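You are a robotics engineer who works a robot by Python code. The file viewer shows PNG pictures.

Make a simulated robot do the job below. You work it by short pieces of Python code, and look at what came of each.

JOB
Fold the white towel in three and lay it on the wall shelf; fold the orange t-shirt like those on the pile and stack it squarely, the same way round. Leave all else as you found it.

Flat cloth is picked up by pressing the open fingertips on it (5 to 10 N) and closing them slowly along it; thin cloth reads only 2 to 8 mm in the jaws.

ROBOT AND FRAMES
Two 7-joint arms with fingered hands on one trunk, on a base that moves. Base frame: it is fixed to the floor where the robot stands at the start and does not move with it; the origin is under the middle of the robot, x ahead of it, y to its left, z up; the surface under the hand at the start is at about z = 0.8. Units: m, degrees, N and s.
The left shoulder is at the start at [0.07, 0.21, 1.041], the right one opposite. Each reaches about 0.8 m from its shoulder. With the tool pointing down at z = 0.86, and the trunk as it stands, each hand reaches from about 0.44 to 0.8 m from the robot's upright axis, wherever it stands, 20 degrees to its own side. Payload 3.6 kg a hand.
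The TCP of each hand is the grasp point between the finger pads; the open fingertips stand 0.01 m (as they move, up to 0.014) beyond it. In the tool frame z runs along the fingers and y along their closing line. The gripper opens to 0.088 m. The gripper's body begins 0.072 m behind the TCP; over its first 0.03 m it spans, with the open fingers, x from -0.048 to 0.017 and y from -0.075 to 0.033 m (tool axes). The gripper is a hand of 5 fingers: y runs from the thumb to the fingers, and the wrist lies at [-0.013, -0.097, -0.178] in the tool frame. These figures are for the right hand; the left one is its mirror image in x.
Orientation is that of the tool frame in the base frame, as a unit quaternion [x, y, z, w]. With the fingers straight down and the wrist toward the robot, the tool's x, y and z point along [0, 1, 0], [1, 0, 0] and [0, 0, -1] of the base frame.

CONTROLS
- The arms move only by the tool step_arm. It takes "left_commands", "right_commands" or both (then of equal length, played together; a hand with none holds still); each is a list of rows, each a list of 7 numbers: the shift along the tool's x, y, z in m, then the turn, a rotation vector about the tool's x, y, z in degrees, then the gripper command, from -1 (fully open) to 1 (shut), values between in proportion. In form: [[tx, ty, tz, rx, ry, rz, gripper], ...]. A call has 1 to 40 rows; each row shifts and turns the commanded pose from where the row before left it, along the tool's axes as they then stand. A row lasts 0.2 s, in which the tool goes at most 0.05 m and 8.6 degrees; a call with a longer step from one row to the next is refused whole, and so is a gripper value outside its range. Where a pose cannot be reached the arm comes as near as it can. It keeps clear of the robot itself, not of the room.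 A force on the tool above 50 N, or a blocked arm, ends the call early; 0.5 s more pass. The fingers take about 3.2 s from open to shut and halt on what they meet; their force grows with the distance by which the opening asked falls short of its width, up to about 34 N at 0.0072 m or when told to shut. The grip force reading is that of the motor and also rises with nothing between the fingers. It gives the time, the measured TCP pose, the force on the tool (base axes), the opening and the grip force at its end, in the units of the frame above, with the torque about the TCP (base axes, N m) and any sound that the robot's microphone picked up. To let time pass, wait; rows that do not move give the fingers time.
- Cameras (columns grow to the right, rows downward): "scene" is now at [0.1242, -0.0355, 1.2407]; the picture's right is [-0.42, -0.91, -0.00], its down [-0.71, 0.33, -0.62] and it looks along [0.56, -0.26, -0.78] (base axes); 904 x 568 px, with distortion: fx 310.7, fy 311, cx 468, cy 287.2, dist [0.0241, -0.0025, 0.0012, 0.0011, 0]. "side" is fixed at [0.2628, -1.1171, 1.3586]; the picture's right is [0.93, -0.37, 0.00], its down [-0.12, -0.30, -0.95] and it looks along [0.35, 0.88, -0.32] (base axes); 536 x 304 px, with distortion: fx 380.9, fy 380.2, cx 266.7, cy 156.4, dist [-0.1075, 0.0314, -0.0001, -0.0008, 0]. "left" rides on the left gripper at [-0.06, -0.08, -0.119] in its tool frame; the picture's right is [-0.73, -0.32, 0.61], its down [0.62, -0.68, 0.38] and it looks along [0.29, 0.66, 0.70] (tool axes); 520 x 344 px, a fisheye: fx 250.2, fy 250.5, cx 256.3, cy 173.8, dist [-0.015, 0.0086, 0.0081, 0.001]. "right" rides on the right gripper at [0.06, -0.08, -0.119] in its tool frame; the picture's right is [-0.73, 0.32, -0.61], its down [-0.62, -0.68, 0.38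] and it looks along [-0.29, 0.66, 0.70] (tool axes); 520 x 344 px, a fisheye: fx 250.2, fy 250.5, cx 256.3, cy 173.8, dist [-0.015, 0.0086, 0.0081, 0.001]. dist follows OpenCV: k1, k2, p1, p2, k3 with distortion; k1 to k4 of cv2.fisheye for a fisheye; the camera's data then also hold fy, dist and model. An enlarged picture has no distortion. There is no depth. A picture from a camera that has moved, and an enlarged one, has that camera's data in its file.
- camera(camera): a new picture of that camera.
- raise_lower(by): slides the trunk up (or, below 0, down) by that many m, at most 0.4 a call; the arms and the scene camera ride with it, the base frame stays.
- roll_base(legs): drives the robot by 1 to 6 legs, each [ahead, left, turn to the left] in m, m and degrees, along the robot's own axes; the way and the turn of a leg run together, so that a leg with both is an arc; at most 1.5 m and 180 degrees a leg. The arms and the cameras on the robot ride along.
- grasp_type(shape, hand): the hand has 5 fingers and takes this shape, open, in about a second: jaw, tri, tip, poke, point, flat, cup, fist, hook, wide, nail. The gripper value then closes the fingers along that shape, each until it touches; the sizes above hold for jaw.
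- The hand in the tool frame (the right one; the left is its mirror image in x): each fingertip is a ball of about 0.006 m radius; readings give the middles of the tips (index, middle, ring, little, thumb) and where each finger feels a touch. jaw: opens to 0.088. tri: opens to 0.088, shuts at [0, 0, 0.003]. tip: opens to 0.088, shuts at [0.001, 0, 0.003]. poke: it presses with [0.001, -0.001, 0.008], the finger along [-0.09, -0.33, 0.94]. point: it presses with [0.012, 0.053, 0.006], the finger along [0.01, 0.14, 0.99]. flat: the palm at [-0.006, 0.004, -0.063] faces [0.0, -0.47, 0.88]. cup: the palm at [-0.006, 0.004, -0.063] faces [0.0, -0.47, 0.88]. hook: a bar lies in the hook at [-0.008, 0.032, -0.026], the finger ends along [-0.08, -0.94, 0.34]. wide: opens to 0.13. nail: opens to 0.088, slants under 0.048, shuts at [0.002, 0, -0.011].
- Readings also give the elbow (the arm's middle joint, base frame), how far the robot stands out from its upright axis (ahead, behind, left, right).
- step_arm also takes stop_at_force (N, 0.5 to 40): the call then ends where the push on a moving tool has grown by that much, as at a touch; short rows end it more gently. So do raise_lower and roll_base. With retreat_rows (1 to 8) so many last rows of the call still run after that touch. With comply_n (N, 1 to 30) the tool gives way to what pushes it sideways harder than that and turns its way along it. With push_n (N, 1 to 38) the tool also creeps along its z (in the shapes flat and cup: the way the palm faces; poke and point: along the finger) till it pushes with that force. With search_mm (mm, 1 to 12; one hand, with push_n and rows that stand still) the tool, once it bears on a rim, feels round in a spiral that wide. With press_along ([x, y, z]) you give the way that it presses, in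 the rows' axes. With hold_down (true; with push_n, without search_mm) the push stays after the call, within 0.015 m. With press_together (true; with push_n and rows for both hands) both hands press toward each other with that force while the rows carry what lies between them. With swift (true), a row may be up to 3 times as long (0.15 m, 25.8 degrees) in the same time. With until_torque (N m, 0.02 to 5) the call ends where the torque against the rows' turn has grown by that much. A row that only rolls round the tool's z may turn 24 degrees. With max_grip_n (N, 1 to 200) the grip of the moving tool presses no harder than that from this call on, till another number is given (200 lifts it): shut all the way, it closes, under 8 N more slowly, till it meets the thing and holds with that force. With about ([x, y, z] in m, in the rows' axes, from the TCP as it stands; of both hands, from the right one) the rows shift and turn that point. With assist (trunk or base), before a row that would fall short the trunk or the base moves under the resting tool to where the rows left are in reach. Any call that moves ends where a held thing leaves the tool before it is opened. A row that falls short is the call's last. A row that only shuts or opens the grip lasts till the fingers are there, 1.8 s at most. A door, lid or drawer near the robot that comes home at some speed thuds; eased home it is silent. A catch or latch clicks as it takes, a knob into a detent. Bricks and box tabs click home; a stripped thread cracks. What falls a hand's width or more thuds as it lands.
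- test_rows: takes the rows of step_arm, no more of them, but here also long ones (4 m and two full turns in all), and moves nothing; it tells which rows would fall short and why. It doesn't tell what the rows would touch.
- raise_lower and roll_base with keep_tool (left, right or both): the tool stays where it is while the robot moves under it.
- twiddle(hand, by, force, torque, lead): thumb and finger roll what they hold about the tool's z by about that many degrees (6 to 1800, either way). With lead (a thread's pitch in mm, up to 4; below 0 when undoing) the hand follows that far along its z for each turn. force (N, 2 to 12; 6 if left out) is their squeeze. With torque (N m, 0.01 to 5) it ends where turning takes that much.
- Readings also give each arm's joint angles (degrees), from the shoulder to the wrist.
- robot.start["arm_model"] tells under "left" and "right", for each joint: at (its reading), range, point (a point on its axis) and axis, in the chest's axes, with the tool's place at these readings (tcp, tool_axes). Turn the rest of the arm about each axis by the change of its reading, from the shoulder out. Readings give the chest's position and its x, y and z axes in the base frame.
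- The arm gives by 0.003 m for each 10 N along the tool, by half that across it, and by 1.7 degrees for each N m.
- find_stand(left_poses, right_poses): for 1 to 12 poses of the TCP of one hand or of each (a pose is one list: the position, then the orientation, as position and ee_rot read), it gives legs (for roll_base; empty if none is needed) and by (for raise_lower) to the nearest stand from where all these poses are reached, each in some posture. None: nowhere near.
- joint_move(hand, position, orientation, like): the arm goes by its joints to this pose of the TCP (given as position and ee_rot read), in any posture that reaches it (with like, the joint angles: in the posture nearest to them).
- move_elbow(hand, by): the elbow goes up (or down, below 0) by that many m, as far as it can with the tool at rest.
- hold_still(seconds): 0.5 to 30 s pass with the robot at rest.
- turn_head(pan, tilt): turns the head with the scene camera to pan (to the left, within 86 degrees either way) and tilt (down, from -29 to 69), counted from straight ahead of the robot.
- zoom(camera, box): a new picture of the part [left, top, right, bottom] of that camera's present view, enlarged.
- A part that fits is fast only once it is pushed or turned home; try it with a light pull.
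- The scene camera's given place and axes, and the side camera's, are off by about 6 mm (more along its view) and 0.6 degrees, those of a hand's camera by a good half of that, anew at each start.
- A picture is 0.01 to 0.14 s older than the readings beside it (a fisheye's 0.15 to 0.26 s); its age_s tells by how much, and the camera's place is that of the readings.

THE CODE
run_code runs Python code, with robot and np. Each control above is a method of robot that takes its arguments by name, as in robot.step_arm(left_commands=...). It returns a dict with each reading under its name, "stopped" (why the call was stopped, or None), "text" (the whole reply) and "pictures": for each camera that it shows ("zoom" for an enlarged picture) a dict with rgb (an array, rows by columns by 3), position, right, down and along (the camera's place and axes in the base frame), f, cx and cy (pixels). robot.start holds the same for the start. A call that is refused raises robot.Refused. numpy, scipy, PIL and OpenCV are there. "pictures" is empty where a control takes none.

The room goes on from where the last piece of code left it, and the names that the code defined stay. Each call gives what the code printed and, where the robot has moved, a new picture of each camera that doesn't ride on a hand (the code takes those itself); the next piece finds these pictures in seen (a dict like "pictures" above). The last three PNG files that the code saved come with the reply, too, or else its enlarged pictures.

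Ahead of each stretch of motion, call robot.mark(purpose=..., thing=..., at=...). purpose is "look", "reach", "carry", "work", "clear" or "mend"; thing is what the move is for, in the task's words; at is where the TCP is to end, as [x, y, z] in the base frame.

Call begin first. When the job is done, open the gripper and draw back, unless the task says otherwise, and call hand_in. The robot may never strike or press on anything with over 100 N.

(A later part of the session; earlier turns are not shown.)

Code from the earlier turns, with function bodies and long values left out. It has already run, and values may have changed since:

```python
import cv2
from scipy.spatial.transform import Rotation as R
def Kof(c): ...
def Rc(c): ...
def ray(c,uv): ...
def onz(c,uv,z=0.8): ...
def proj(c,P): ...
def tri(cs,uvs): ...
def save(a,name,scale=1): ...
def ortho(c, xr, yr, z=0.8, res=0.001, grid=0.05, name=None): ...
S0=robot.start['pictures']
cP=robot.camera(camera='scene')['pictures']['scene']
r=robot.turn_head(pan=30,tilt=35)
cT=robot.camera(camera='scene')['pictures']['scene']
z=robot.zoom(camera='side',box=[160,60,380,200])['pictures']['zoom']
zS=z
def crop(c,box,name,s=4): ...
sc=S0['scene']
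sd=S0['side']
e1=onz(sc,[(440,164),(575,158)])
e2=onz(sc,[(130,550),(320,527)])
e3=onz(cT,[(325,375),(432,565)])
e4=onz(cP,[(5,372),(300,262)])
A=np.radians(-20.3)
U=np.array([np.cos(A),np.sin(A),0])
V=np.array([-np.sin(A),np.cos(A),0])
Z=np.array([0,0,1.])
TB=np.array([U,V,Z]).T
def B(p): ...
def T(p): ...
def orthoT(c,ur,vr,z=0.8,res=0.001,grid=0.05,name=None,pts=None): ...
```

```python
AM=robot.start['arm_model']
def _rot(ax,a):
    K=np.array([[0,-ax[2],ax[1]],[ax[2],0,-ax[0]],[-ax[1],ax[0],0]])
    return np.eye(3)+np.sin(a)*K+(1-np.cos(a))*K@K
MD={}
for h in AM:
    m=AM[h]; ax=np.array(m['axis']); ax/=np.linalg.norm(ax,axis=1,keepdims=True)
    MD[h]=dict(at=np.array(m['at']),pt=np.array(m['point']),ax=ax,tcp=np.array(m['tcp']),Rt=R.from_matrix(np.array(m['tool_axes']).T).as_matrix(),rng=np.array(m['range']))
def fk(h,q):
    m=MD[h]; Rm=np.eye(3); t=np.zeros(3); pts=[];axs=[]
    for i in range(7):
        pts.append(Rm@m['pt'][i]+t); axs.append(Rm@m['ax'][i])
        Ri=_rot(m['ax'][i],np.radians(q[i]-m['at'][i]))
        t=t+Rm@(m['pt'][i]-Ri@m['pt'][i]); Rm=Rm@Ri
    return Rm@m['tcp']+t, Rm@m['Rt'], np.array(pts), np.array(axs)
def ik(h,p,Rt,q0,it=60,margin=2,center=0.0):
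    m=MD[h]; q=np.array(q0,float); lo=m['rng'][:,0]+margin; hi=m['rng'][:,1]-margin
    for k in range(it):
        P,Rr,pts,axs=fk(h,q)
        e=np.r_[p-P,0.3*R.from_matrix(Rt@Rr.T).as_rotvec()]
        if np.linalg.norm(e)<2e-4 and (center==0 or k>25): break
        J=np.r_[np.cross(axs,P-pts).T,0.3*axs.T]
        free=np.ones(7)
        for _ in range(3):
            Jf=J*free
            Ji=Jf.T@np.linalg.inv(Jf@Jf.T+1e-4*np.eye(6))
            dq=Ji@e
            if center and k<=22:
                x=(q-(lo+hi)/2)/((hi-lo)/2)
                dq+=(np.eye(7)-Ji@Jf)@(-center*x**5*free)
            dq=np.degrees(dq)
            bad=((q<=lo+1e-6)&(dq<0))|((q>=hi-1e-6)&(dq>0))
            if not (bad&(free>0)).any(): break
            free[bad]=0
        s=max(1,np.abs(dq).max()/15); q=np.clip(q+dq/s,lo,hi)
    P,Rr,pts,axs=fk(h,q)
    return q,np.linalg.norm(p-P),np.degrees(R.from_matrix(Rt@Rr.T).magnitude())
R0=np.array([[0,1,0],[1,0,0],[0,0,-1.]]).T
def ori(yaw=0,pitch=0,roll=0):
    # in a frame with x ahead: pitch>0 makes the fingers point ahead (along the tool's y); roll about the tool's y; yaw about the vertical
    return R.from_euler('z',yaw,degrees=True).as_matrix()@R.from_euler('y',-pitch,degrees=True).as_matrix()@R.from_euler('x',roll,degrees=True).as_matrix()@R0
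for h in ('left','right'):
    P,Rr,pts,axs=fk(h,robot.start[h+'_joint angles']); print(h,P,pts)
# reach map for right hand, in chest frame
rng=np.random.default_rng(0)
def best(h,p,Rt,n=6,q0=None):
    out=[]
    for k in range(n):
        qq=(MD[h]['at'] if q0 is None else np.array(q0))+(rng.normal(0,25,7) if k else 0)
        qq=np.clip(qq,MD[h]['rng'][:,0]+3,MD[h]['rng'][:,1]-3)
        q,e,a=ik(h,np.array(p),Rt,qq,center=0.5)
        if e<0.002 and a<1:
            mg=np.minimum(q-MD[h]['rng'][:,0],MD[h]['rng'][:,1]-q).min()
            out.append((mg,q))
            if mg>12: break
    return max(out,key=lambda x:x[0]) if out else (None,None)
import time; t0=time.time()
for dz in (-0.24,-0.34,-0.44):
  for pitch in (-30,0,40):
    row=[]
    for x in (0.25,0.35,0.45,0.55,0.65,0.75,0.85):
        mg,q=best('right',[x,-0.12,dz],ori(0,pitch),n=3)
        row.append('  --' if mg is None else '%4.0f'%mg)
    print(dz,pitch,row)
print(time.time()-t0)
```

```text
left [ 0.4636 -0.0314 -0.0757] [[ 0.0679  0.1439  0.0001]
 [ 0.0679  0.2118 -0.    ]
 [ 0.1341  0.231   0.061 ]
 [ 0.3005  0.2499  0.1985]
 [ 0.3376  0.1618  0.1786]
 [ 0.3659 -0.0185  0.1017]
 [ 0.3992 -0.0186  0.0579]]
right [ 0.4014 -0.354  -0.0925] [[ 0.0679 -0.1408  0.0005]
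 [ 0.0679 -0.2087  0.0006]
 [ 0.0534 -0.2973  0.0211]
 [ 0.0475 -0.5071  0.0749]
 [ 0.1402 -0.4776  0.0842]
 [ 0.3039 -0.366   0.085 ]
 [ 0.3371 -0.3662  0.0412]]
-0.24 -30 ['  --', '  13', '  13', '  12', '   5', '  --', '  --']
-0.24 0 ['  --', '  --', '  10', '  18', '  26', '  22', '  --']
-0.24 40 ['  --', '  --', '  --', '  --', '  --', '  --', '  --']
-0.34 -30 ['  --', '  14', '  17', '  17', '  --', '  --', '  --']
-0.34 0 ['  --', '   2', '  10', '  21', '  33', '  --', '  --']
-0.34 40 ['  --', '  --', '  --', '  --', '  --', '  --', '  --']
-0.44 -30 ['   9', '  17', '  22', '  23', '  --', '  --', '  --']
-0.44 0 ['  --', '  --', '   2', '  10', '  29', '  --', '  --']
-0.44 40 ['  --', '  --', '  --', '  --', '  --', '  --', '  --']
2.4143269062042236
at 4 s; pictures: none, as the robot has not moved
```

```python
def allsol(h,p,Rt,n=30):
    out=[]
    for k in range(n):
        qq=rng.uniform(MD[h]['rng'][:,0]+10,MD[h]['rng'][:,1]-10)
        q,e,a=ik(h,np.array(p),Rt,qq,center=0.5,it=50)
        if e<0.002 and a<1:
            mg=np.minimum(q-MD[h]['rng'][:,0],MD[h]['rng'][:,1]-q).min()
            out.append((mg,q))
    out.sort(key=lambda x:-x[0]); return out
for x,pitch in ((0.55,0),(0.55,40),(0.7,0),(0.7,40),(0.35,0),(0.35,-30),(0.5,-30)):
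    s=allsol('right',[x,-0.12,-0.3],ori(0,pitch))
    print(x,pitch,len(s))
    shown=[]
    for mg,q in s:
        if all(np.abs(q-qq).max()>40 for qq in shown):
            shown.append(q); print('   ',round(mg),q.round(0),fk('right',q)[2][3])
```

```text
0.55 0 9
    23 [  93.   36. -117.  105. -136.   58.  -90.] [ 0.3318 -0.3679  0.0027]
    17 [  83.   39. -103.  105.   41.  -64.   82.] [ 0.3212 -0.3801 -0.038 ]
0.55 40 18
    31 [  5.  17. -28. 113. -31. -46.  47.] [ 0.1203 -0.2844 -0.2936]
    16 [  17.   31.  -46.  113.  148.   56. -112.] [ 0.1664 -0.3488 -0.2557]
    12 [ -4. -11.  -6. 113. -15. -33.   2.] [ 0.0786 -0.1451 -0.3008]
    8 [ 56.  43. -95. 113. -25. -73. 102.] [ 0.2708 -0.3961 -0.1362]
0.7 0 13
    36 [  87.   18. -111.   57. -112.   44. -124.] [ 0.3672 -0.2772 -0.0267]
    31 [ 80.  20. -96.  57.  58. -50.  51.] [ 0.3616 -0.2839 -0.0548]
    13 [  60.   14.  -50.   57. -151.   65. -147.] [ 0.3394 -0.2589 -0.1365]
    12 [ 52.   4. -27.  57.  12. -69.  21.] [ 0.327  -0.2199 -0.166 ]
    3 [  99.    8. -144.   57.   94.  -27.   60.] [ 0.3737 -0.2365  0.0274]
0.7 40 10
    42 [ 37.  19. -45.  77. -26. -39.  66.] [ 0.2634 -0.2882 -0.224 ]
    15 [ 25.  -8.  -3.  77. -18. -26.  12.] [ 0.2224 -0.1624 -0.262 ]
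    10 [  36.   18.  -43.   77.  154.   39. -116.] [ 0.2604 -0.2832 -0.2283]
0.35 0 0
0.35 -30 11
    14 [ 109.   36. -133.  128.   74.  -56.   93.] [ 0.3207 -0.3715  0.0683]
    13 [  97.   43. -119.  128. -109.   68.  -91.] [ 0.3105 -0.3981  0.0174]
0.5 -30 12
    19 [  97.   31. -118.   93.  -91.   62. -118.] [ 0.3433 -0.3455  0.0217]
    14 [  92.   33. -111.   93.   84.  -67.   62.] [ 0.3398 -0.3539 -0.0001]
at 4 s; pictures: none, as the robot has not moved
```

```python
def zm(cam,box,name=None,scale=1):
    z=robot.zoom(camera=cam,box=[float(b) for b in box])['pictures']['zoom']
    if name: save(z['rgb'],name,scale)
    return z
z1=zm('side',[185,140,275,191],'a.png',2)
z2=zm('scene',[330,240,570,420],'b.png')
z3=zm('scene',[480,300,680,460],'c.png')
```

```text
at 4 s; pictures: a.png, b.png, c.png
```

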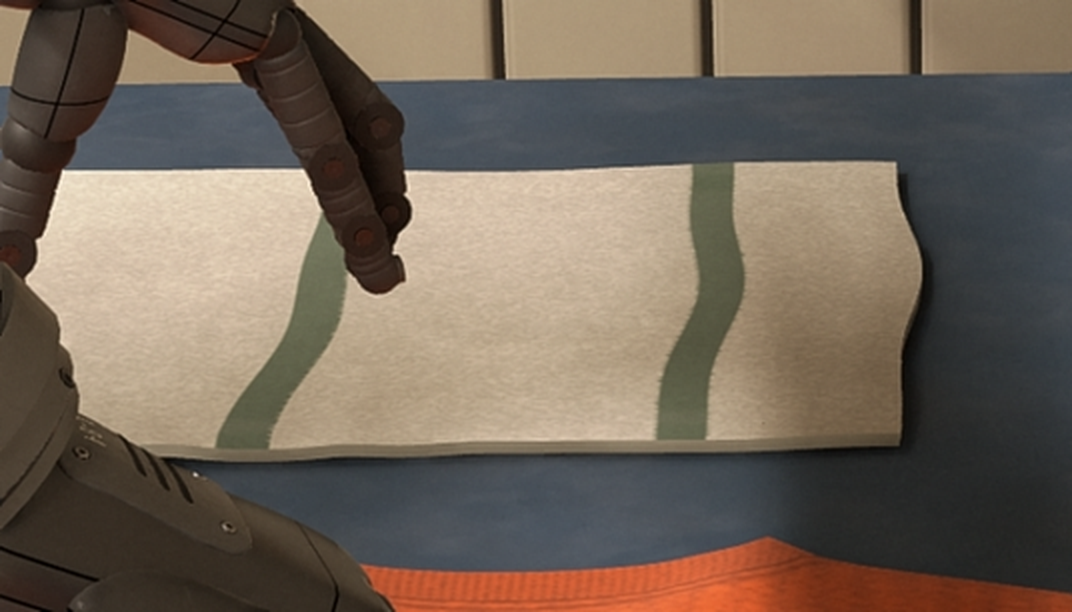

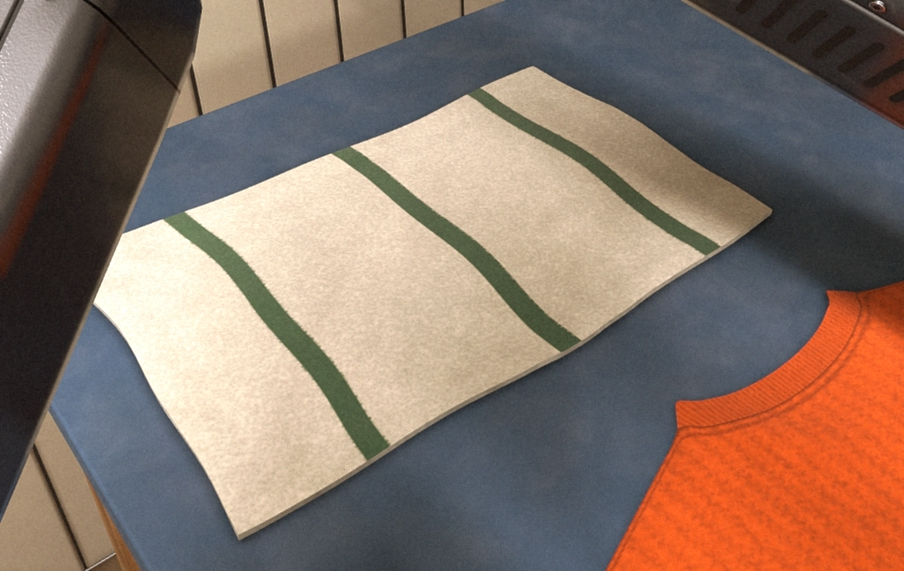

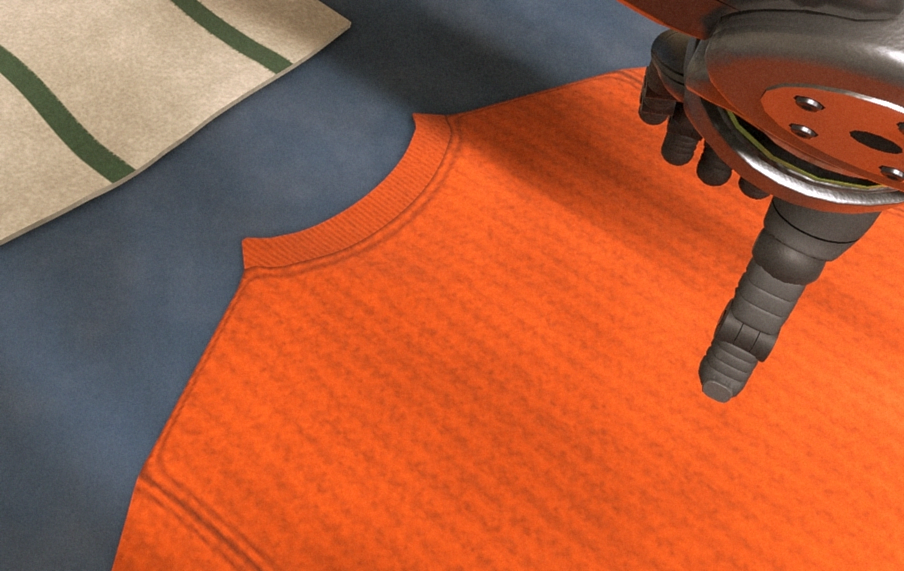

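```python
from scipy.spatial.transform import Slerp
def boxd(p,lo,hi):
    d=np.maximum(np.maximum(np.array(lo)-p,p-np.array(hi)),0); return np.linalg.norm(d,axis=-1)
OBS={'table':([0.15,-1.3,0.76],[0.90,0.82,0.80]),'shelf':([0.575,0.33,1.115],[0.95,0.88,1.142]),'bracket':([0.72,0.35,1.07],[0.95,0.86,1.12]),
     'wallL':([-3,1.055,0],[2,2,3]),'wallF':([0.94,-3,0],[2,2,3])}
def armspheres(h,q,chestp,chestR):
    P,Rr,pts,axs=fk(h,q); s=1 if h=='right' else -1
    S=[];
    for a in np.linspace(0.3,1,5): S.append((pts[1]+(pts[3]-pts[1])*a,0.07))
    for a in np.linspace(0,1,6): S.append((pts[4]+(pts[5]-pts[4])*a,0.058))
    S.append((pts[6],0.045))
    for t,r_ in (([0.06,-0.08,-0.119],0.024),([-0.013,-0.04,-0.095],0.04),([-0.012,0.0,-0.075],0.035)):
        S.append((P+Rr@(np.array(t)*[s,1,1]),r_))
    C=np.array([x[0] for x in S])@chestR.T+chestp
    return C,np.array([x[1] for x in S])
def clear(h,q,chestp,chestR):
    C,r_=armspheres(h,q,chestp,chestR)
    return {k:float((boxd(C,*b)-r_).min()) for k,b in OBS.items()}
def simpath(h,q0,poses,stand,verbose=True,center=0.05):
    # poses: list of (p,R) in the table frame; stand=(u,v,heading,zchest)
    cp=np.array([stand[0],stand[1],stand[3]]); cR=R.from_euler('z',stand[2],degrees=True).as_matrix()
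    q=np.array(q0,float); P,Rr,_,_=fk(h,q); prev=(cR@P+cp,cR@Rr); res=[]
    for p,Rt in poses:
        p=np.array(p,float); n=int(max(1,np.linalg.norm(p-prev[0])/0.02,np.degrees(R.from_matrix(Rt@prev[1].T).magnitude())/5))
        sl=Slerp([0,1],R.from_matrix([prev[1],Rt])); worst=0;cl={}
        for k in range(1,n+1):
            pp=prev[0]+(p-prev[0])*k/n; RR=sl(k/n).as_matrix()
            q,e,a=ik(h,cR.T@(pp-cp),cR.T@RR,q,center=center,it=32); worst=max(worst,e+a*0.003)
            for kk,vv in clear(h,q,cp,cR).items(): cl[kk]=min(cl.get(kk,9),vv)
        prev=(p,Rt); mg=np.minimum(q-MD[h]['rng'][:,0],MD[h]['rng'][:,1]-q).min()
        res.append((worst,mg,cl,q.copy()))
        if verbose: print(h[0],p,'err %.3f'%worst,'mg %.0f'%mg,q.round(0),'elb',(cR@fk(h,q)[2][3]+cp).round(2),{k:round(v,3) for k,v in cl.items() if v<0.08})
    return res
def towelpath(h):
    v=0.655 if h=='left' else 0.44; s=1 if h=='right' else -1
    return [([0.5,v,0.9],ori()),([0.605,v,0.83],ori()),([0.605,v,0.81],ori()),([0.55,v,0.88],ori(0,10)),([0.45,v,0.9],ori(0,20)),([0.38,v,0.83],ori(0,30)),([0.32,v,0.83],ori(0,20)),
            ([0.235,v,0.85],ori(s*10,0)),([0.235,v,0.81],ori(s*10,0)),([0.35,v,0.9],ori(0,-15)),([0.46,v,0.835],ori(0,-30))]
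for st in ((-0.16,0.5,0,1.04),(-0.15,0.5,0,1.12)):
    print(st)
    for h in ('left','right'): simpath(h,robot.start[h+'_joint angles'],towelpath(h),st)
```

```text
(-0.16, 0.5, 0, 1.04)
l [0.5   0.655 0.9  ] err 0.000 mg 19 [ 102.   33. -102.   79.   72.  -62.   53.] elb [0.18 0.85 1.09] {}
l [0.605 0.655 0.83 ] err 0.002 mg 9 [ 86.   1. -83.  11.  75. -51.  13.] elb [0.21 0.69 1.02] {'table': 0.07, 'shelf': 0.069}
l [0.605 0.655 0.81 ] err 0.003 mg 8 [ 84.   1. -82.  10.  73. -49.  12.] elb [0.21 0.69 1.01] {'table': 0.05}
l [0.55  0.655 0.88 ] err 0.083 mg 2 [ 90.  -3. -68.   4.  63. -52.   8.] elb [0.21 0.67 1.05] {'table': 0.067, 'shelf': 0.035}
l [0.45  0.655 0.9  ] err 0.211 mg 2 [ 93.  -5. -48.   4.  40. -58.  10.] elb [0.21 0.66 1.08] {'shelf': 0.02}
l [0.38  0.655 0.83 ] err 0.308 mg 2 [ 80. -10. -38.   4.  10. -43.  28.] elb [0.21 0.64 1.01] {'table': 0.037, 'shelf': 0.032}
l [0.32  0.655 0.83 ] err 0.338 mg 2 [ 85. -11. -22.   4.   7. -63.  17.] elb [0.21 0.64 1.04] {'table': 0.047, 'shelf': 0.077}
l [0.235 0.655 0.85 ] err 0.354 mg 2 [  91.   -5. -145.    4.  149.  -79.   -6.] elb [0.21 0.67 1.02] {'table': 0.061, 'shelf': 0.039}
l [0.235 0.655 0.81 ] err 0.349 mg 2 [  87.   -5. -145.    4.  149.  -79.   -6.] elb [0.21 0.67 1.  ] {'table': 0.016}
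l [0.35  0.655 0.9  ] err 0.329 mg 2 [  95.   -5. -145.    4.  144.  -79.    6.] elb [0.21 0.67 1.04] {'table': 0.031, 'shelf': 0.022}
l [0.46  0.655 0.835] err 0.174 mg 2 [  90.   -3. -145.    4.  144.  -79.    5.] elb [0.21 0.68 1.01] {'table': 0.048, 'shelf': 0.027}
r [0.5  0.44 0.9 ] err 0.098 mg 2 [ -64.  145.   62.   97. -107.   50. -109.] elb [0.15 0.14 1.15] {}
r [0.605 0.44  0.83 ] err 0.194 mg 2 [ -64.  145.   51.   91. -109.   35. -109.] elb [0.15 0.13 1.14] {}
r [0.605 0.44  0.81 ] err 0.201 mg 2 [ -64.  145.   49.   92. -111.   33. -107.] elb [0.15 0.13 1.14] {}
r [0.55 0.44 0.88] err 0.180 mg 2 [ -64.  145.   56.   96. -122.   41.  -99.] elb [0.15 0.14 1.14] {}
r [0.45 0.44 0.9 ] err 0.107 mg 2 [ -64.  145.   59.  112. -139.   57.  -81.] elb [0.15 0.14 1.14] {}
r [0.38 0.44 0.83] err 0.069 mg 2 [ -64.  145.   47.  128. -162.   67.  -59.] elb [0.15 0.13 1.14] {}
r [0.32 0.44 0.83] err 0.062 mg 2 [ -64.  145.   50.  135. -151.   71.  -61.] elb [0.15 0.13 1.14] {}
r [0.235 0.44  0.85 ] err 0.036 mg 2 [ -64.  145.   62.  140. -125.   70.  -76.] elb [0.15 0.14 1.15] {}
r [0.235 0.44  0.81 ] err 0.024 mg 2 [ -64.  145.   53.  140. -133.   64.  -72.] elb [0.15 0.13 1.14] {'table': 0.059}
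r [0.35 0.44 0.9 ] err 0.037 mg 2 [ -64.  145.   69.  109.  -93.   68. -106.] elb [0.15 0.14 1.15] {'table': 0.069}
r [0.46  0.44  0.835] err 0.144 mg 2 [ -64.  145.   56.   94.  -77.   55. -126.] elb [0.15 0.14 1.14] {}
(-0.15, 0.5, 0, 1.12)
l [0.5   0.655 0.9  ] err 0.000 mg 23 [  91.   34. -100.   82.   61.  -58.   59.] elb [0.19 0.86 1.12] {}
l [0.605 0.655 0.83 ] err 0.002 mg 9 [ 78.   1. -80.  11.  70. -44.  14.] elb [0.22 0.69 1.06] {'table': 0.07, 'shelf': 0.069}
l [0.605 0.655 0.81 ] err 0.007 mg 3 [ 77.  -2. -81.   5.  73. -41.  11.] elb [0.22 0.67 1.05] {'table': 0.048}
l [0.55  0.655 0.88 ] err 0.088 mg 2 [ 82.  -3. -68.   4.  60. -44.  10.] elb [0.22 0.67 1.09] {'table': 0.065, 'shelf': 0.038}
l [0.45  0.655 0.9  ] err 0.220 mg 2 [ 82.  -5. -47.   4.  36. -46.  13.] elb [0.22 0.66 1.1 ] {'shelf': 0.031}
l [0.38  0.655 0.83 ] err 0.281 mg 2 [ 55. -12. -73.   4. -45. -31. 115.] elb [0.16 0.62 0.96] {'table': -0.058, 'shelf': 0.06}
l [0.32  0.655 0.83 ] err 0.332 mg 2 [ 69. -14. -24.   4. -11. -46.  35.] elb [0.2  0.63 1.04] {'table': -0.04}
l [0.235 0.655 0.85 ] err 0.353 mg 2 [ 76.  -5.  -3.   4.   7. -76.  -8.] elb [0.22 0.68 1.08] {'table': 0.007, 'shelf': 0.079}
l [0.235 0.655 0.81 ] err 0.344 mg 2 [ 70.  -5.  -3.   4.   7. -68. -10.] elb [0.21 0.69 1.04] {'table': -0.035}
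l [0.35  0.655 0.9  ] err 0.326 mg 2 [  88.   -5. -145.    4.  143.  -79.    7.] elb [0.22 0.67 1.09] {'table': -0.011, 'shelf': 0.012}
l [0.46  0.655 0.835] err 0.178 mg 2 [ 81.  -3. -90.   4.  88. -79.   7.] elb [0.22 0.67 1.08] {'table': 0.058, 'shelf': 0.017}
r [0.5  0.44 0.9 ] err 0.116 mg 2 [ -64.  145.   52.  102. -116.   42.  -98.] elb [0.16 0.13 1.22] {}
r [0.605 0.44  0.83 ] err 0.219 mg 2 [ -64.  145.   44.   97. -124.   31.  -92.] elb [0.16 0.13 1.22] {}
r [0.605 0.44  0.81 ] err 0.231 mg 2 [ -64.  145.   42.   99. -130.   32.  -86.] elb [0.16 0.13 1.22] {}
r [0.55 0.44 0.88] err 0.207 mg 2 [ -64.  145.   47.  100. -132.   36.  -86.] elb [0.16 0.13 1.22] {}
r [0.45 0.44 0.9 ] err 0.132 mg 2 [ -64.  145.   48.  116. -150.   52.  -69.] elb [0.16 0.13 1.22] {}
r [0.38 0.44 0.83] err 0.124 mg 2 [ -64.  145.   41.  128. -162.   62.  -56.] elb [0.16 0.13 1.22] {}
r [0.32 0.44 0.83] err 0.114 mg 2 [ -64.  145.   38.  135. -162.   64.  -53.] elb [0.16 0.13 1.22] {}
r [0.235 0.44  0.85 ] err 0.082 mg 2 [ -64.  145.   45.  141. -142.   60.  -66.] elb [0.16 0.13 1.22] {}
r [0.235 0.44  0.81 ] err 0.071 mg 2 [ -64.  145.   38.  140. -149.   55.  -63.] elb [0.16 0.13 1.22] {}
r [0.35 0.44 0.9 ] err 0.063 mg 2 [ -64.  145.   57.  114. -102.   56.  -98.] elb [0.16 0.14 1.22] {}
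r [0.46  0.44  0.835] err 0.167 mg 2 [ -64.  145.   47.   99.  -81.   45. -122.] elb [0.16 0.13 1.22] {}
at 4 s; pictures: none, as the robot has not moved
```

```python
for h in MD: MD[h]['rng']=MD[h]['rng'].astype(float); MD[h]['rng'][3,0]=24
qn=[102,33,-102,79,72,-62,53]
for st in ((-0.125,0.52,0,1.04),(-0.125,0.52,0,1.10)):
    print(st)
    for h in ('left','right'): simpath(h,qn,towelpath(h),st)
```

```text
(-0.125, 0.52, 0, 1.04)
l [0.5   0.655 0.9  ] err 0.000 mg 16 [ 103.   35. -103.   89.   69.  -65.   62.] elb [0.21 0.88 1.1 ] {}
l [0.605 0.655 0.83 ] err 0.000 mg 24 [ 88.  17. -93.  48.  68. -56.  39.] elb [0.24 0.79 1.03] {'table': 0.07, 'shelf': 0.068}
l [0.605 0.655 0.81 ] err 0.000 mg 23 [ 85.  17. -91.  47.  66. -54.  39.] elb [0.24 0.79 1.01] {'table': 0.05}
l [0.55  0.655 0.88 ] err 0.000 mg 20 [ 91.  33. -92.  83.  51. -61.  62.] elb [0.22 0.87 1.04] {'table': 0.067}
l [0.45  0.655 0.9  ] err 0.000 mg 10 [ 96.  46. -99. 117.  35. -71.  84.] elb [0.18 0.93 1.06] {'wallL': 0.053}
l [0.38  0.655 0.83 ] err 0.000 mg 2 [ 110.   37. -137.  133.    9.  -79.  124.] elb [0.19 0.9  1.11] {'table': 0.052, 'wallL': 0.038}
l [0.32  0.655 0.83 ] err 0.004 mg 2 [ 115.   39. -136.  142.   21.  -79.  122.] elb [0.18 0.91 1.13] {'table': 0.057, 'wallL': 0.076}
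l [0.235 0.655 0.85 ] err 0.045 mg 2 [ 97.  54. -99. 142.  57. -79.  82.] elb [0.15 0.96 1.06] {'table': 0.069, 'wallL': 0.022}
l [0.235 0.655 0.81 ] err 0.040 mg 2 [ 86.  54. -99. 142.  45. -79.  83.] elb [0.14 0.96 1.02] {'table': 0.043, 'wallL': 0.021}
l [0.35  0.655 0.9  ] err 0.021 mg 10 [ 118.   43. -113.  115.   86.  -71.   72.] elb [0.16 0.92 1.15] {'table': 0.06, 'wallL': 0.02}
l [0.46  0.655 0.835] err 0.000 mg 8 [ 102.   24. -112.   69.  102.  -73.   42.] elb [0.23 0.83 1.09] {'table': 0.065, 'shelf': 0.077, 'wallL': 0.075}
r [0.5  0.44 0.9 ] err 0.000 mg 15 [ 104.   27. -104.   86.   69.  -66.   67.] elb [0.22 0.2  1.1 ] {}
r [0.605 0.44  0.83 ] err 0.000 mg 19 [ 88.   9. -93.  43.  68. -56.  42.] elb [0.25 0.29 1.03] {'table': 0.07, 'shelf': 0.068}
r [0.605 0.44  0.81 ] err 0.000 mg 18 [ 85.   9. -92.  42.  65. -55.  42.] elb [0.25 0.29 1.01] {'table': 0.05}
r [0.55 0.44 0.88] err 0.000 mg 18 [ 93.  25. -94.  80.  51. -63.  67.] elb [0.23 0.21 1.05] {'table': 0.067}
r [0.45 0.44 0.9 ] err 0.000 mg 8 [ 102.   36. -105.  114.   37.  -73.   92.] elb [0.2  0.16 1.09] {}
r [0.38 0.44 0.83] err 0.000 mg 2 [ 119.   15. -145.  130.   20.  -79.  143.] elb [0.22 0.25 1.17] {'table': 0.052}
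r [0.32 0.44 0.83] err 0.000 mg 2 [ 121.   20. -138.  139.   30.  -79.  137.] elb [0.21 0.23 1.17] {'table': 0.057}
r [0.235 0.44  0.85 ] err 0.027 mg 2 [ 129.   28. -130.  142.   58.  -60.  112.] elb [0.17 0.19 1.2 ] {'table': 0.073}
r [0.235 0.44  0.81 ] err 0.022 mg 2 [ 120.   27. -133.  142.   46.  -64.  118.] elb [0.2  0.19 1.17] {'table': 0.046}
r [0.35 0.44 0.9 ] err 0.004 mg 12 [ 119.   33. -114.  112.   88.  -69.   78.] elb [0.19 0.17 1.16] {'table': 0.062}
r [0.46  0.44  0.835] err 0.000 mg 8 [ 101.   17. -112.   65.  103.  -73.   46.] elb [0.24 0.25 1.09] {'table': 0.065, 'shelf': 0.077}
(-0.125, 0.52, 0, 1.1)
l [0.5   0.655 0.9  ] err 0.000 mg 19 [  95.   35. -102.   90.   61.  -62.   65.] elb [0.21 0.88 1.12] {'shelf': 0.076}
l [0.605 0.655 0.83 ] err 0.000 mg 20 [ 80.  15. -89.  44.  62. -51.  38.] elb [0.24 0.78 1.05] {'table': 0.07, 'shelf': 0.068}
l [0.605 0.655 0.81 ] err 0.000 mg 18 [ 78.  14. -87.  42.  60. -50.  38.] elb [0.24 0.78 1.04] {'table': 0.05}
l [0.55  0.655 0.88 ] err 0.000 mg 22 [ 81.  32. -88.  82.  42. -59.  63.] elb [0.21 0.87 1.06] {'table': 0.067}
l [0.45  0.655 0.9  ] err 0.000 mg 10 [ 81.  46. -92. 116.  24. -71.  83.] elb [0.17 0.93 1.06] {'wallL': 0.054}
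l [0.38  0.655 0.83 ] err 0.000 mg 3 [ 56.  49. -87. 127.  -9. -78.  90.] elb [0.13 0.95 0.98] {'table': 0.052, 'wallL': 0.039}
l [0.32  0.655 0.83 ] err 0.000 mg 3 [ -3.  11. -20. 138. -13. -78.  22.] elb [-0.04  0.78  0.8 ] {'table': 0.034, 'wallL': 0.044}
l [0.235 0.655 0.85 ] err 0.088 mg 2 [-19. -21. -11. 142. -16. -79. -18.] elb [-0.12  0.62  0.82] {'table': 0.033}
l [0.235 0.655 0.81 ] err 0.053 mg 2 [-21. -21.  -8. 142. -12. -79. -21.] elb [-0.13  0.62  0.82] {'table': 0.016}
l [0.35  0.655 0.9  ] err 0.173 mg 2 [  3. -21.  -4. 122. -22. -79.  -8.] elb [-0.01  0.62  0.82] {'table': 0.022}
l [0.46  0.655 0.835] err 0.179 mg 2 [ 104.  -21.  145.   54. -132.  -59.  -16.] elb [0.23 0.64 1.15] {'table': -0.001, 'shelf': 0.054}
r [0.5  0.44 0.9 ] err 0.000 mg 17 [  96.   27. -103.   87.   61.  -64.   70.] elb [0.23 0.2  1.12] {'shelf': 0.066}
r [0.605 0.44  0.83 ] err 0.000 mg 14 [ 81.   7. -90.  38.  62. -52.  41.] elb [0.25 0.3  1.05] {'table': 0.07, 'shelf': 0.068}
r [0.605 0.44  0.81 ] err 0.000 mg 11 [ 78.   6. -88.  35.  59. -50.  40.] elb [0.24 0.31 1.04] {'table': 0.05}
r [0.55 0.44 0.88] err 0.000 mg 19 [ 82.  25. -90.  79.  41. -62.  67.] elb [0.23 0.21 1.06] {'table': 0.067}
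r [0.45 0.44 0.9 ] err 0.000 mg 6 [ 87.  36. -99. 113.  25. -75.  91.] elb [0.21 0.15 1.08] {}
r [0.38 0.44 0.83] err 0.013 mg 2 [ 108.   16. -145.  123.   13.  -79.  142.] elb [0.23 0.24 1.17] {'table': 0.056}
r [0.32 0.44 0.83] err 0.011 mg 2 [ 113.   13. -145.  134.   22.  -79.  145.] elb [0.23 0.26 1.2 ] {'table': 0.061}
r [0.235 0.44  0.85 ] err 0.017 mg 2 [ 111.   30. -129.  142.   41.  -70.  116.] elb [0.21 0.18 1.18] {'table': 0.073}
r [0.235 0.44  0.81 ] err 0.001 mg 2 [  99.   33. -128.  142.   30.  -76.  115.] elb [0.21 0.16 1.13] {'table': 0.05}
r [0.35 0.44 0.9 ] err 0.000 mg 13 [ 110.   33. -114.  113.   78.  -68.   83.] elb [0.2  0.17 1.18] {'table': 0.063}
r [0.46  0.44  0.835] err 0.000 mg 11 [  93.   17. -109.   64.   95.  -70.   47.] elb [0.24 0.25 1.11] {'table': 0.065, 'shelf': 0.077}
at 4 s; pictures: none, as the robot has not moved
```

```python
def three(axs,Rm):
    # Rm (N,3,3) = R(a0,t0) R(a1,t1) R(a2,t2); returns (2,N,3) radians, nan if none
    a,b,c=axs; q=Rm@c; ab=a@b
    al=(ab*(b@c)-q@a)/(ab*ab-1); be=(ab*(q@a)-b@c)/(ab*ab-1); n=np.cross(a,b)
    g2=(1-al**2-be**2-2*al*be*ab)/(n@n); g=np.sqrt(np.where(g2<-1e-6,np.nan,np.abs(g2)))
    def ang(w,p,q_):
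        p=p-np.outer(p@w,w); q_=q_-np.outer(q_@w,w); return np.arctan2(np.cross(p,q_)@w,(p*q_).sum(1))
    out=[]
    for s in (1,-1):
        zv=np.outer(al,a)+np.outer(be,b)+np.outer(s*g,n); zz=np.nan_to_num(zv)
        t1=ang(b,np.tile(c,(len(q),1)),zz); t0=ang(a,zz,q)
        R01=R.from_rotvec(np.outer(t0,a)).as_matrix()@R.from_rotvec(np.outer(t1,b)).as_matrix()
        R2=np.transpose(R01,(0,2,1))@Rm; e=np.cross(c,b); t2=ang(c,np.tile(e,(len(q),1)),R2@e)
        o=np.c_[t0,t1,t2]; o[np.isnan(g)]=np.nan; out.append(o)
    return np.array(out)
for h in MD:
    m=MD[h]; S_=m['pt'][1]; W_=m['pt'][5]
    qs=np.arange(0,150,0.25); Ws=np.array([m['pt'][3]+_rot(m['ax'][3],np.radians(x-m['at'][3]))@(W_-m['pt'][3]) for x in qs])
    d=np.linalg.norm(Ws-S_,axis=1); i=d.argmax(); m['q4tab']=(d[i:][::-1],qs[i:][::-1]); print(h,'max',d[i],qs[i],'min',np.interp(144,qs,d))
def manifold(h,p,Rt,N=90):
    m=MD[h]; S_=m['pt'][1]; W0=m['pt'][5]; Rr=Rt@m['Rt'].T; W=np.array(p)+Rr@(W0-m['tcp']); d=np.linalg.norm(W-S_)
    if d>m['q4tab'][0][-1] or d<m['q4tab'][0][0]: return np.zeros((0,7)),np.zeros((0,3))
    q4=np.interp(d,*m['q4tab']); R4=_rot(m['ax'][3],np.radians(q4-m['at'][3])); w=m['pt'][3]+R4@(W0-m['pt'][3])-S_
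    n=(W-S_)/d; Ra=R.align_vectors([n],[w/np.linalg.norm(w)])[0].as_matrix()
    Rs=R.from_rotvec(np.outer(np.linspace(0,2*np.pi,N,endpoint=False),n)).as_matrix()@Ra
    sh=three(m['ax'][:3],Rs); wr=three(m['ax'][4:],np.transpose(Rs@R4,(0,2,1))@Rr)
    E=S_+Rs@(m['pt'][3]-S_); Q=[];EE=[]
    for i in range(2):
        for j in range(2):
            q=np.degrees(np.c_[sh[i],np.zeros(N),wr[j]])+m['at']; q[:,3]=q4
            mid=m['rng'].mean(1); q=(q-mid+180)%360-180+mid
            ok=((q>=m['rng'][:,0])&(q<=m['rng'][:,1])).all(1); Q.append(q[ok]); EE.append(E[ok])
    return np.concatenate(Q),np.concatenate(EE)
def margins(h,Q):
    r_=MD[h]['rng']; return np.minimum(Q-r_[:,0],r_[:,1]-Q).min(-1)
def bestq(h,p,Rt,ez=-0.12,br=-1):
    Q,E=manifold(h,p,Rt)
    if len(Q)==0: return None,None
    ok=(E[:,2]>ez)&((Q[:,5]*br>-5) if br else True)&(Q[:,1]<88)
    if not ok.any(): return None,None
    mg=margins(h,Q[ok]); return mg.max(),Q[ok][mg.argmax()]
print(bestq('right',[0.55,-0.12,-0.3],ori()))
xs=np.arange(0.25,0.86,0.05)
for dz in (-0.23,-0.33):
  print('dz',dz,'          ',' '.join('%4.2f'%x for x in xs))
  for yaw,pitch,roll in ((0,0,0),(0,30,0),(0,-30,0),(0,-50,0),(30,0,0),(60,0,0),(90,0,0),(90,0,40),(90,0,-40),(-30,0,0)):
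    row=[]
    for x in xs:
        mg,q=bestq('right',[x,-0.11,dz],ori(yaw,pitch,roll))
        row.append('  --' if mg is None else '%4.0f'%mg)
    print('%4d %4d %4d     '%(yaw,pitch,roll),' '.join(row))
print(ori(90,0,40)[:,2])
```

```text
left max 0.6008527990018127 11.0 min 0.24059452107557902
right max 0.6009747949400244 11.25 min 0.2406673508873164
(np.float64(25.392118166439673), array([  96.3643,   34.5175, -121.3024,  104.7679,   45.2394,  -55.6079,   92.3216]))
dz -0.23            0.25 0.30 0.35 0.40 0.45 0.50 0.55 0.60 0.65 0.70 0.75 0.80 0.85
   0    0    0        --   --   --    3   13   19   23   27   30   33    5   --   --
   0   30    0        --   --   --   --   --    0    8   15   23   30   39   18   --
   0  -30    0        --    3   13   19   20   19   19   17    5   --   --   --   --
   0  -50    0         7   17   16   14   13   10    3   --   --   --   --   --   --
  30    0    0        --   --   --    5   15   27   35   38   40   31   --   --   --
  60    0    0        --   --    2   13   24   36   40   39   35    0   --   --   --
  90    0    0        --    2   13   24   34   32   28   21    0   --   --   --   --
  90    0   40        18   22   16   11    3   --   --   --   --   --   --   --   --
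  90    0  -40        --   --   --    1   11   21   33   46   53   42   15   --   --
 -30    0    0        --   --    0    9   10   12   14   15   18   20   --   --   --
dz -0.33            0.25 0.30 0.35 0.40 0.45 0.50 0.55 0.60 0.65 0.70 0.75 0.80 0.85
   0    0    0        --   --    3   10   15   21   25   30   34   28   --   --   --
   0   30    0        --   --   --   --   --    1    9   17   25   34   28   --   --
   0  -30    0         0    9   19   21   22   24   24   22   --   --   --   --   --
   0  -50    0        14   19   19   19   17   15    8   --   --   --   --   --   --
  30    0    0        --   --    4   13   22   33   40   42   44   20   --   --   --
  60    0    0        --    1   10   20   31   42   45   44   27   --   --   --   --
  90    0    0         1   10   20   31   39   37   32   24   --   --   --   --   --
  90    0   40        28   26   21   14    6   --   --   --   --   --   --   --   --
  90    0  -40        --   --    3   11   20   30   42   55   50   30   --   --   --
 -30    0    0        --   --    3    5    8   10   15   17   20   18   --   --   --
[-0.6428  0.     -0.766 ]
at 4 s; pictures: none, as the robot has not moved
```

```python
st=(-0.125,0.52,0,1.06); cp=np.array([st[0],st[1],st[3]])
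qa=np.array(robot.start['right_joint angles'])
for tgt in ([0.45,0.42,0.95],[0.52,0.43,0.92],[0.42,0.36,0.95]):
    mg,qb=bestq('right',np.array(tgt)-cp,ori()); print(tgt,mg,qb.round(0))
    CL,rl=armspheres('left',robot.start['left_joint angles'],cp,np.eye(3))
    for a in np.linspace(0,1,9):
        q=qa+(qb-qa)*a; P=fk('right',q)[0]+cp; C,r_=armspheres('right',q,cp,np.eye(3))
        dd=(np.linalg.norm(C[:,None]-CL[None],axis=2)-r_[:,None]-rl[None]).min()
        print('  ',P,{k:round(v,3) for k,v in clear('right',q,cp,np.eye(3)).items() if v<0.15},'other arm %.3f'%dd, 'tcp-shelf %.3f'%boxd(P,*OBS['shelf']))
```

```text
[0.45, 0.42, 0.95] 22.914881329646363 [ 123.   30. -121.  101.   79.  -58.   75.]
   [0.2764 0.166  0.9675] {} other arm 0.164 tcp-shelf 0.371
   [0.3003 0.2709 0.9959] {} other arm 0.154 tcp-shelf 0.305
   [0.3366 0.3283 1.0685] {} other arm 0.131 tcp-shelf 0.243
   [0.3903 0.345  1.121 ] {} other arm 0.098 tcp-shelf 0.185
   [0.4505 0.3603 1.122 ] {} other arm 0.090 tcp-shelf 0.125
   [0.4921 0.3927 1.0799] {'shelf': 0.123} other arm 0.074 tcp-shelf 0.090
   [0.4999 0.4268 1.0213] {'shelf': 0.099} other arm 0.042 tcp-shelf 0.120
   [0.4807 0.4386 0.972 ] {'shelf': 0.101} other arm -0.002 tcp-shelf 0.171
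   [0.4501 0.42   0.9501] {'shelf': 0.119} other arm -0.020 tcp-shelf 0.207
[0.52, 0.43, 0.92] 25.846640958899982 [ 114.   22. -121.   81.   82.  -53.   65.]
   [0.2764 0.166  0.9675] {} other arm 0.164 tcp-shelf 0.371
   [0.3088 0.2618 0.9897] {} other arm 0.161 tcp-shelf 0.302
   [0.359  0.3117 1.0523] {} other arm 0.153 tcp-shelf 0.226
   [0.4275 0.324  1.091 ] {} other arm 0.139 tcp-shelf 0.150
   [0.4988 0.3378 1.0778] {'shelf': 0.125} other arm 0.126 tcp-shelf 0.085
   [0.547  0.371  1.0265] {'table': 0.149, 'shelf': 0.088} other arm 0.116 tcp-shelf 0.093
   [0.5589 0.4086 0.9677] {'shelf': 0.078} other arm 0.087 tcp-shelf 0.148
   [0.5442 0.43   0.9275] {'shelf': 0.09} other arm 0.047 tcp-shelf 0.190
   [0.5201 0.43   0.9201] {'shelf': 0.088} other arm 0.032 tcp-shelf 0.202
[0.42, 0.36, 0.95] 21.140027348647692 [ 125.   43. -122.  111.   76.  -60.   72.]
   [0.2764 0.166  0.9675] {} other arm 0.164 tcp-shelf 0.371
   [0.2947 0.2689 0.9964] {} other arm 0.153 tcp-shelf 0.310
   [0.3245 0.3246 1.0691] {} other arm 0.131 tcp-shelf 0.255
   [0.3711 0.3355 1.1251] {} other arm 0.097 tcp-shelf 0.204
   [0.4265 0.3373 1.1311] {} other arm 0.087 tcp-shelf 0.149
   [0.4679 0.353  1.092 ] {'shelf': 0.148} other arm 0.092 tcp-shelf 0.110
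   [0.4779 0.3742 1.0326] {'shelf': 0.122} other arm 0.063 tcp-shelf 0.127
   [0.4577 0.38   0.9791] {'shelf': 0.121} other arm 0.037 tcp-shelf 0.179
   [0.4202 0.36   0.9501] {'shelf': 0.144} other arm 0.022 tcp-shelf 0.226
at 4 s; pictures: none, as the robot has not moved
```

```python
from scipy.interpolate import CubicSpline, PchipInterpolator
from scipy.spatial.transform import RotationSpline
LAST={}
def upd(r):
    for k,v in r.items():
        if k not in('pictures',): LAST[k]=v
    return r
upd(r)
def pose(h): return T(LAST[h+'_position']), TB.T@R.from_quat(LAST[h+'_ee_rot']).as_matrix()
def stand():
    x,y,hd=LAST['robot x, y, heading']; c=T(LAST['chest position']); return (c[0],c[1],hd-np.degrees(A),c[2])
def ypr(Rt):
    e=R.from_matrix(Rt@R0.T).as_euler('ZYX',degrees=True); return np.array([e[0],-e[1],e[2]])
def show(r=None):
    if r is not None:
        upd(r)
        if r.get('stopped'): print('STOPPED:',r['stopped'])
        extra=[l for l in r['text'].split('\n') if l.split(':')[0] not in ('clock','trunk travel left (down, up)','robot x, y, heading','stands out','chest position','chest axes','head pan, tilt') and not any(l.startswith(h+'_'+k) for h in('left','right') for k in('position','ee_rot','contact_force','torque','gripper_width','grip_force','shape','fingertips','joint','elbow'))]
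        for l in extra: print('  |',l)
    for h in ('left','right'):
        p,Rt=pose(h)
        print(h[0],p,'ypr',ypr(Rt).round(1),'F',T(LAST[h+'_contact_force']).round(1),'w',LAST[h+'_gripper_width'],'gf',LAST[h+'_grip_force'],'q',np.round(LAST[h+'_joint angles']).astype(int),'elb',T(LAST[h+'_elbow']).round(2))
    print('stand',np.round(stand(),3),'t',LAST['clock'])
def G(w): return float(np.clip(1-2*w/0.088,-1,1))
def torows(h,seq,start=None):
    p,Rt=pose(h) if start is None else start; rows=[]
    for P,RR,g in seq:
        rows.append([*map(float,Rt.T@(np.array(P)-p)),*map(float,R.from_matrix(Rt.T@RR).as_rotvec(degrees=True)),float(g)]); p,Rt=np.array(P),RR
    return rows
def smooth(h,wps,n,g,start=None,ease=True,ts=None):
    # wps: [(p,(yaw,pitch,roll))...] in the table frame -> n poses on a smooth path
    p,Rt=pose(h) if start is None else start
    P=np.array([p]+[w[0] for w in wps],float); E=np.array([ypr(Rt)]+[w[1] for w in wps],float)
    if ts is None:
        d=np.maximum(np.linalg.norm(np.diff(P,axis=0),axis=1),np.linalg.norm(np.diff(E,axis=0),axis=1)*0.004)+1e-4
        s=np.r_[0,np.cumsum(d)]/d.sum()
    else: s=np.r_[0,ts]
    f=PchipInterpolator(s,np.c_[P,E]); t=np.arange(1,n+1)/n
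    if ease: t=0.45*t+0.55*(1-np.cos(np.pi*t))/2
    X=f(t); gs=np.full(n,g) if np.isscalar(g) else np.array(g)
    return [(x[:3],ori(*x[3:]),gg) for x,gg in zip(X,gs)]
def cmds(L=None,Rr=None):
    k={}
    if L is not None: k['left_commands']=torows('left',L)
    if Rr is not None: k['right_commands']=torows('right',Rr)
    return k
def test(L=None,Rr=None):
    t=robot.test_rows(**cmds(L,Rr)); print('TEST:',t['text'][:900]); return t
def go(L=None,Rr=None,**kw):
    r=robot.step_arm(**cmds(L,Rr),**kw); show(r); return r
def legto(u,v,hd):
    x,y,h0=LAST['robot x, y, heading']; tgt=B([u,v,0])[:2]; th=np.radians(hd+np.degrees(A)-h0)
    d=R.from_euler('z',-h0,degrees=True).as_matrix()[:2,:2]@(tgt-[x,y])
    M=np.eye(2) if abs(th)<1e-4 else np.array([[np.sin(th),-(1-np.cos(th))],[1-np.cos(th),np.sin(th)]])/th
    a=np.linalg.solve(M,d); return [float(a[0]),float(a[1]),float(np.degrees(th))]
def mark(purpose,thing,at): robot.mark(purpose=purpose,thing=thing,at=[float(x) for x in B(at)])
def cam(n): return robot.camera(camera=n)['pictures'][n]
leg=legto(-0.128,0.52,0); print(leg)
mark('reach','the white towel',[0.605,0.655,0.81])
show(robot.roll_base(legs=[leg]))
show(robot.turn_head(pan=0,tilt=42))
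c1=cam('scene'); orthoT(c1,(0.1,0.8),(0.2,0.9),z=0.804,name='o.png');
```

```text
[-0.03122117570974749, 0.537512021459217, -20.3]
l [0.3421 0.4838 0.963 ] ypr [ 0.8 -0.   0.2] F [-0.1 -0.1  0. ] w 0.0876 gf 0.0 q [ 133   12 -114  110   87  -67   98] elb [0.17 0.76 1.24]
r [0.2836 0.1607 0.9454] ypr [ 0.8 -0.1  0.1] F [ 0.1 -0.4 -0.6] w 0.0876 gf 0.0 q [  36  106  -24  132  -95   60 -140] elb [-0.07  0.    1.12]
stand [-0.124  0.51   1.     1.041] t 7.1
l [0.3422 0.4835 0.9629] ypr [ 0.8 -0.   0.2] F [-0.2 -0.2 -0.1] w 0.0876 gf 0.1 q [ 133   12 -114  110   87  -67   98] elb [0.17 0.76 1.24]
r [0.2837 0.1602 0.9451] ypr [ 0.8 -0.1  0.1] F [ 0.6 -0.1 -0.6] w 0.0876 gf 0.0 q [  36  106  -24  132  -95   60 -140] elb [-0.07  0.    1.12]
stand [-0.124  0.51   1.     1.041] t 8.5
at 8 s; pictures: scene, side, o.png
```

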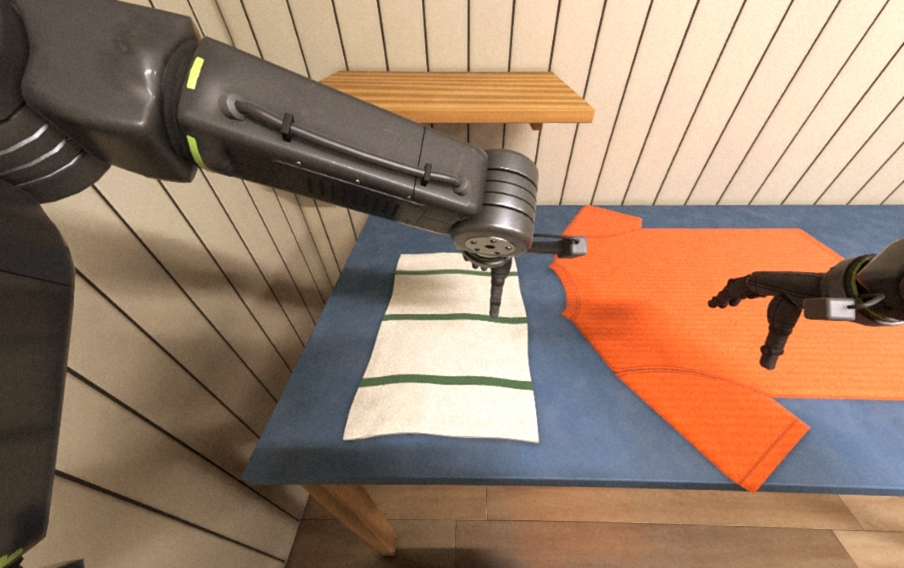

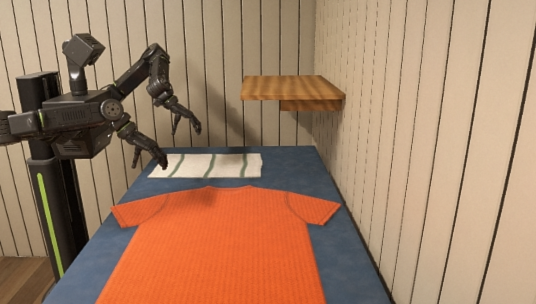

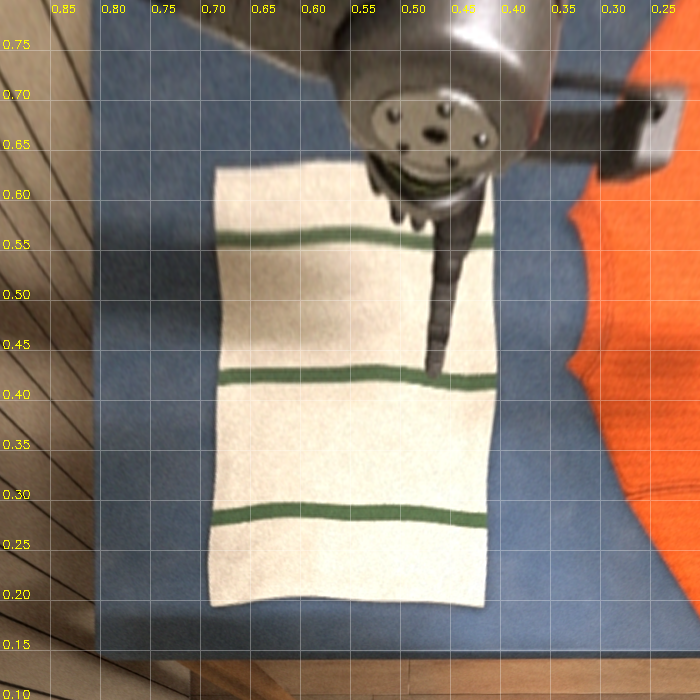

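```python
cl1=cam('left'); cr1=cam('right')
a=orthoT(cl1,(0.1,0.8),(0.2,0.9),z=0.804,name='a.png'); b=orthoT(cr1,(0.1,0.8),(0.0,0.7),z=0.804,name='b.png')
def tips(h):
    Rb=R.from_quat(LAST[h+'_ee_rot']).as_matrix(); return np.array(LAST[h+'_fingertips'])@Rb.T+LAST[h+'_position']
def overlay(c,P,name,scale=1,rad=0.006):
    im=cv2.resize(np.ascontiguousarray(c['rgb']),None,fx=scale,fy=scale,interpolation=cv2.INTER_CUBIC)
    for p,uv in zip(P,proj(c,P)):
        if np.abs(uv).max()>5000: continue
        r_=rad*c['f']/np.linalg.norm(p-c['position'])*scale
        cv2.circle(im,tuple(int(round(x)) for x in (uv+0.5)*scale),max(2,int(r_)),(0,255,255),1)
    if name: save(im,name)
    return im
zl=zm('scene',[420,230,570,330]); zr=zm('scene',[680,270,830,380])
i1=overlay(zl,tips('left'),None); i2=overlay(zr,tips('right'),None)
i3=overlay(cl1,tips('left'),None,1.5); i4=overlay(cr1,tips('right'),None,1.5)
def tile(ims,name,cols=2,w=780):
    ims=[cv2.resize(np.ascontiguousarray(i),(w,int(i.shape[0]*w/i.shape[1])),interpolation=cv2.INTER_CUBIC) for i in ims]; hh=max(i.shape[0] for i in ims)
    ims=[np.pad(i,((0,hh-i.shape[0]),(0,0),(0,0))) for i in ims]
    while len(ims)%cols: ims.append(np.zeros_like(ims[0]))
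    save(np.vstack([np.hstack(ims[i:i+cols]) for i in range(0,len(ims),cols)]),name)
tile([i1,i2,i3,i4],'c.png')
```

```text
at 8 s; pictures: a.png, b.png, c.png
```

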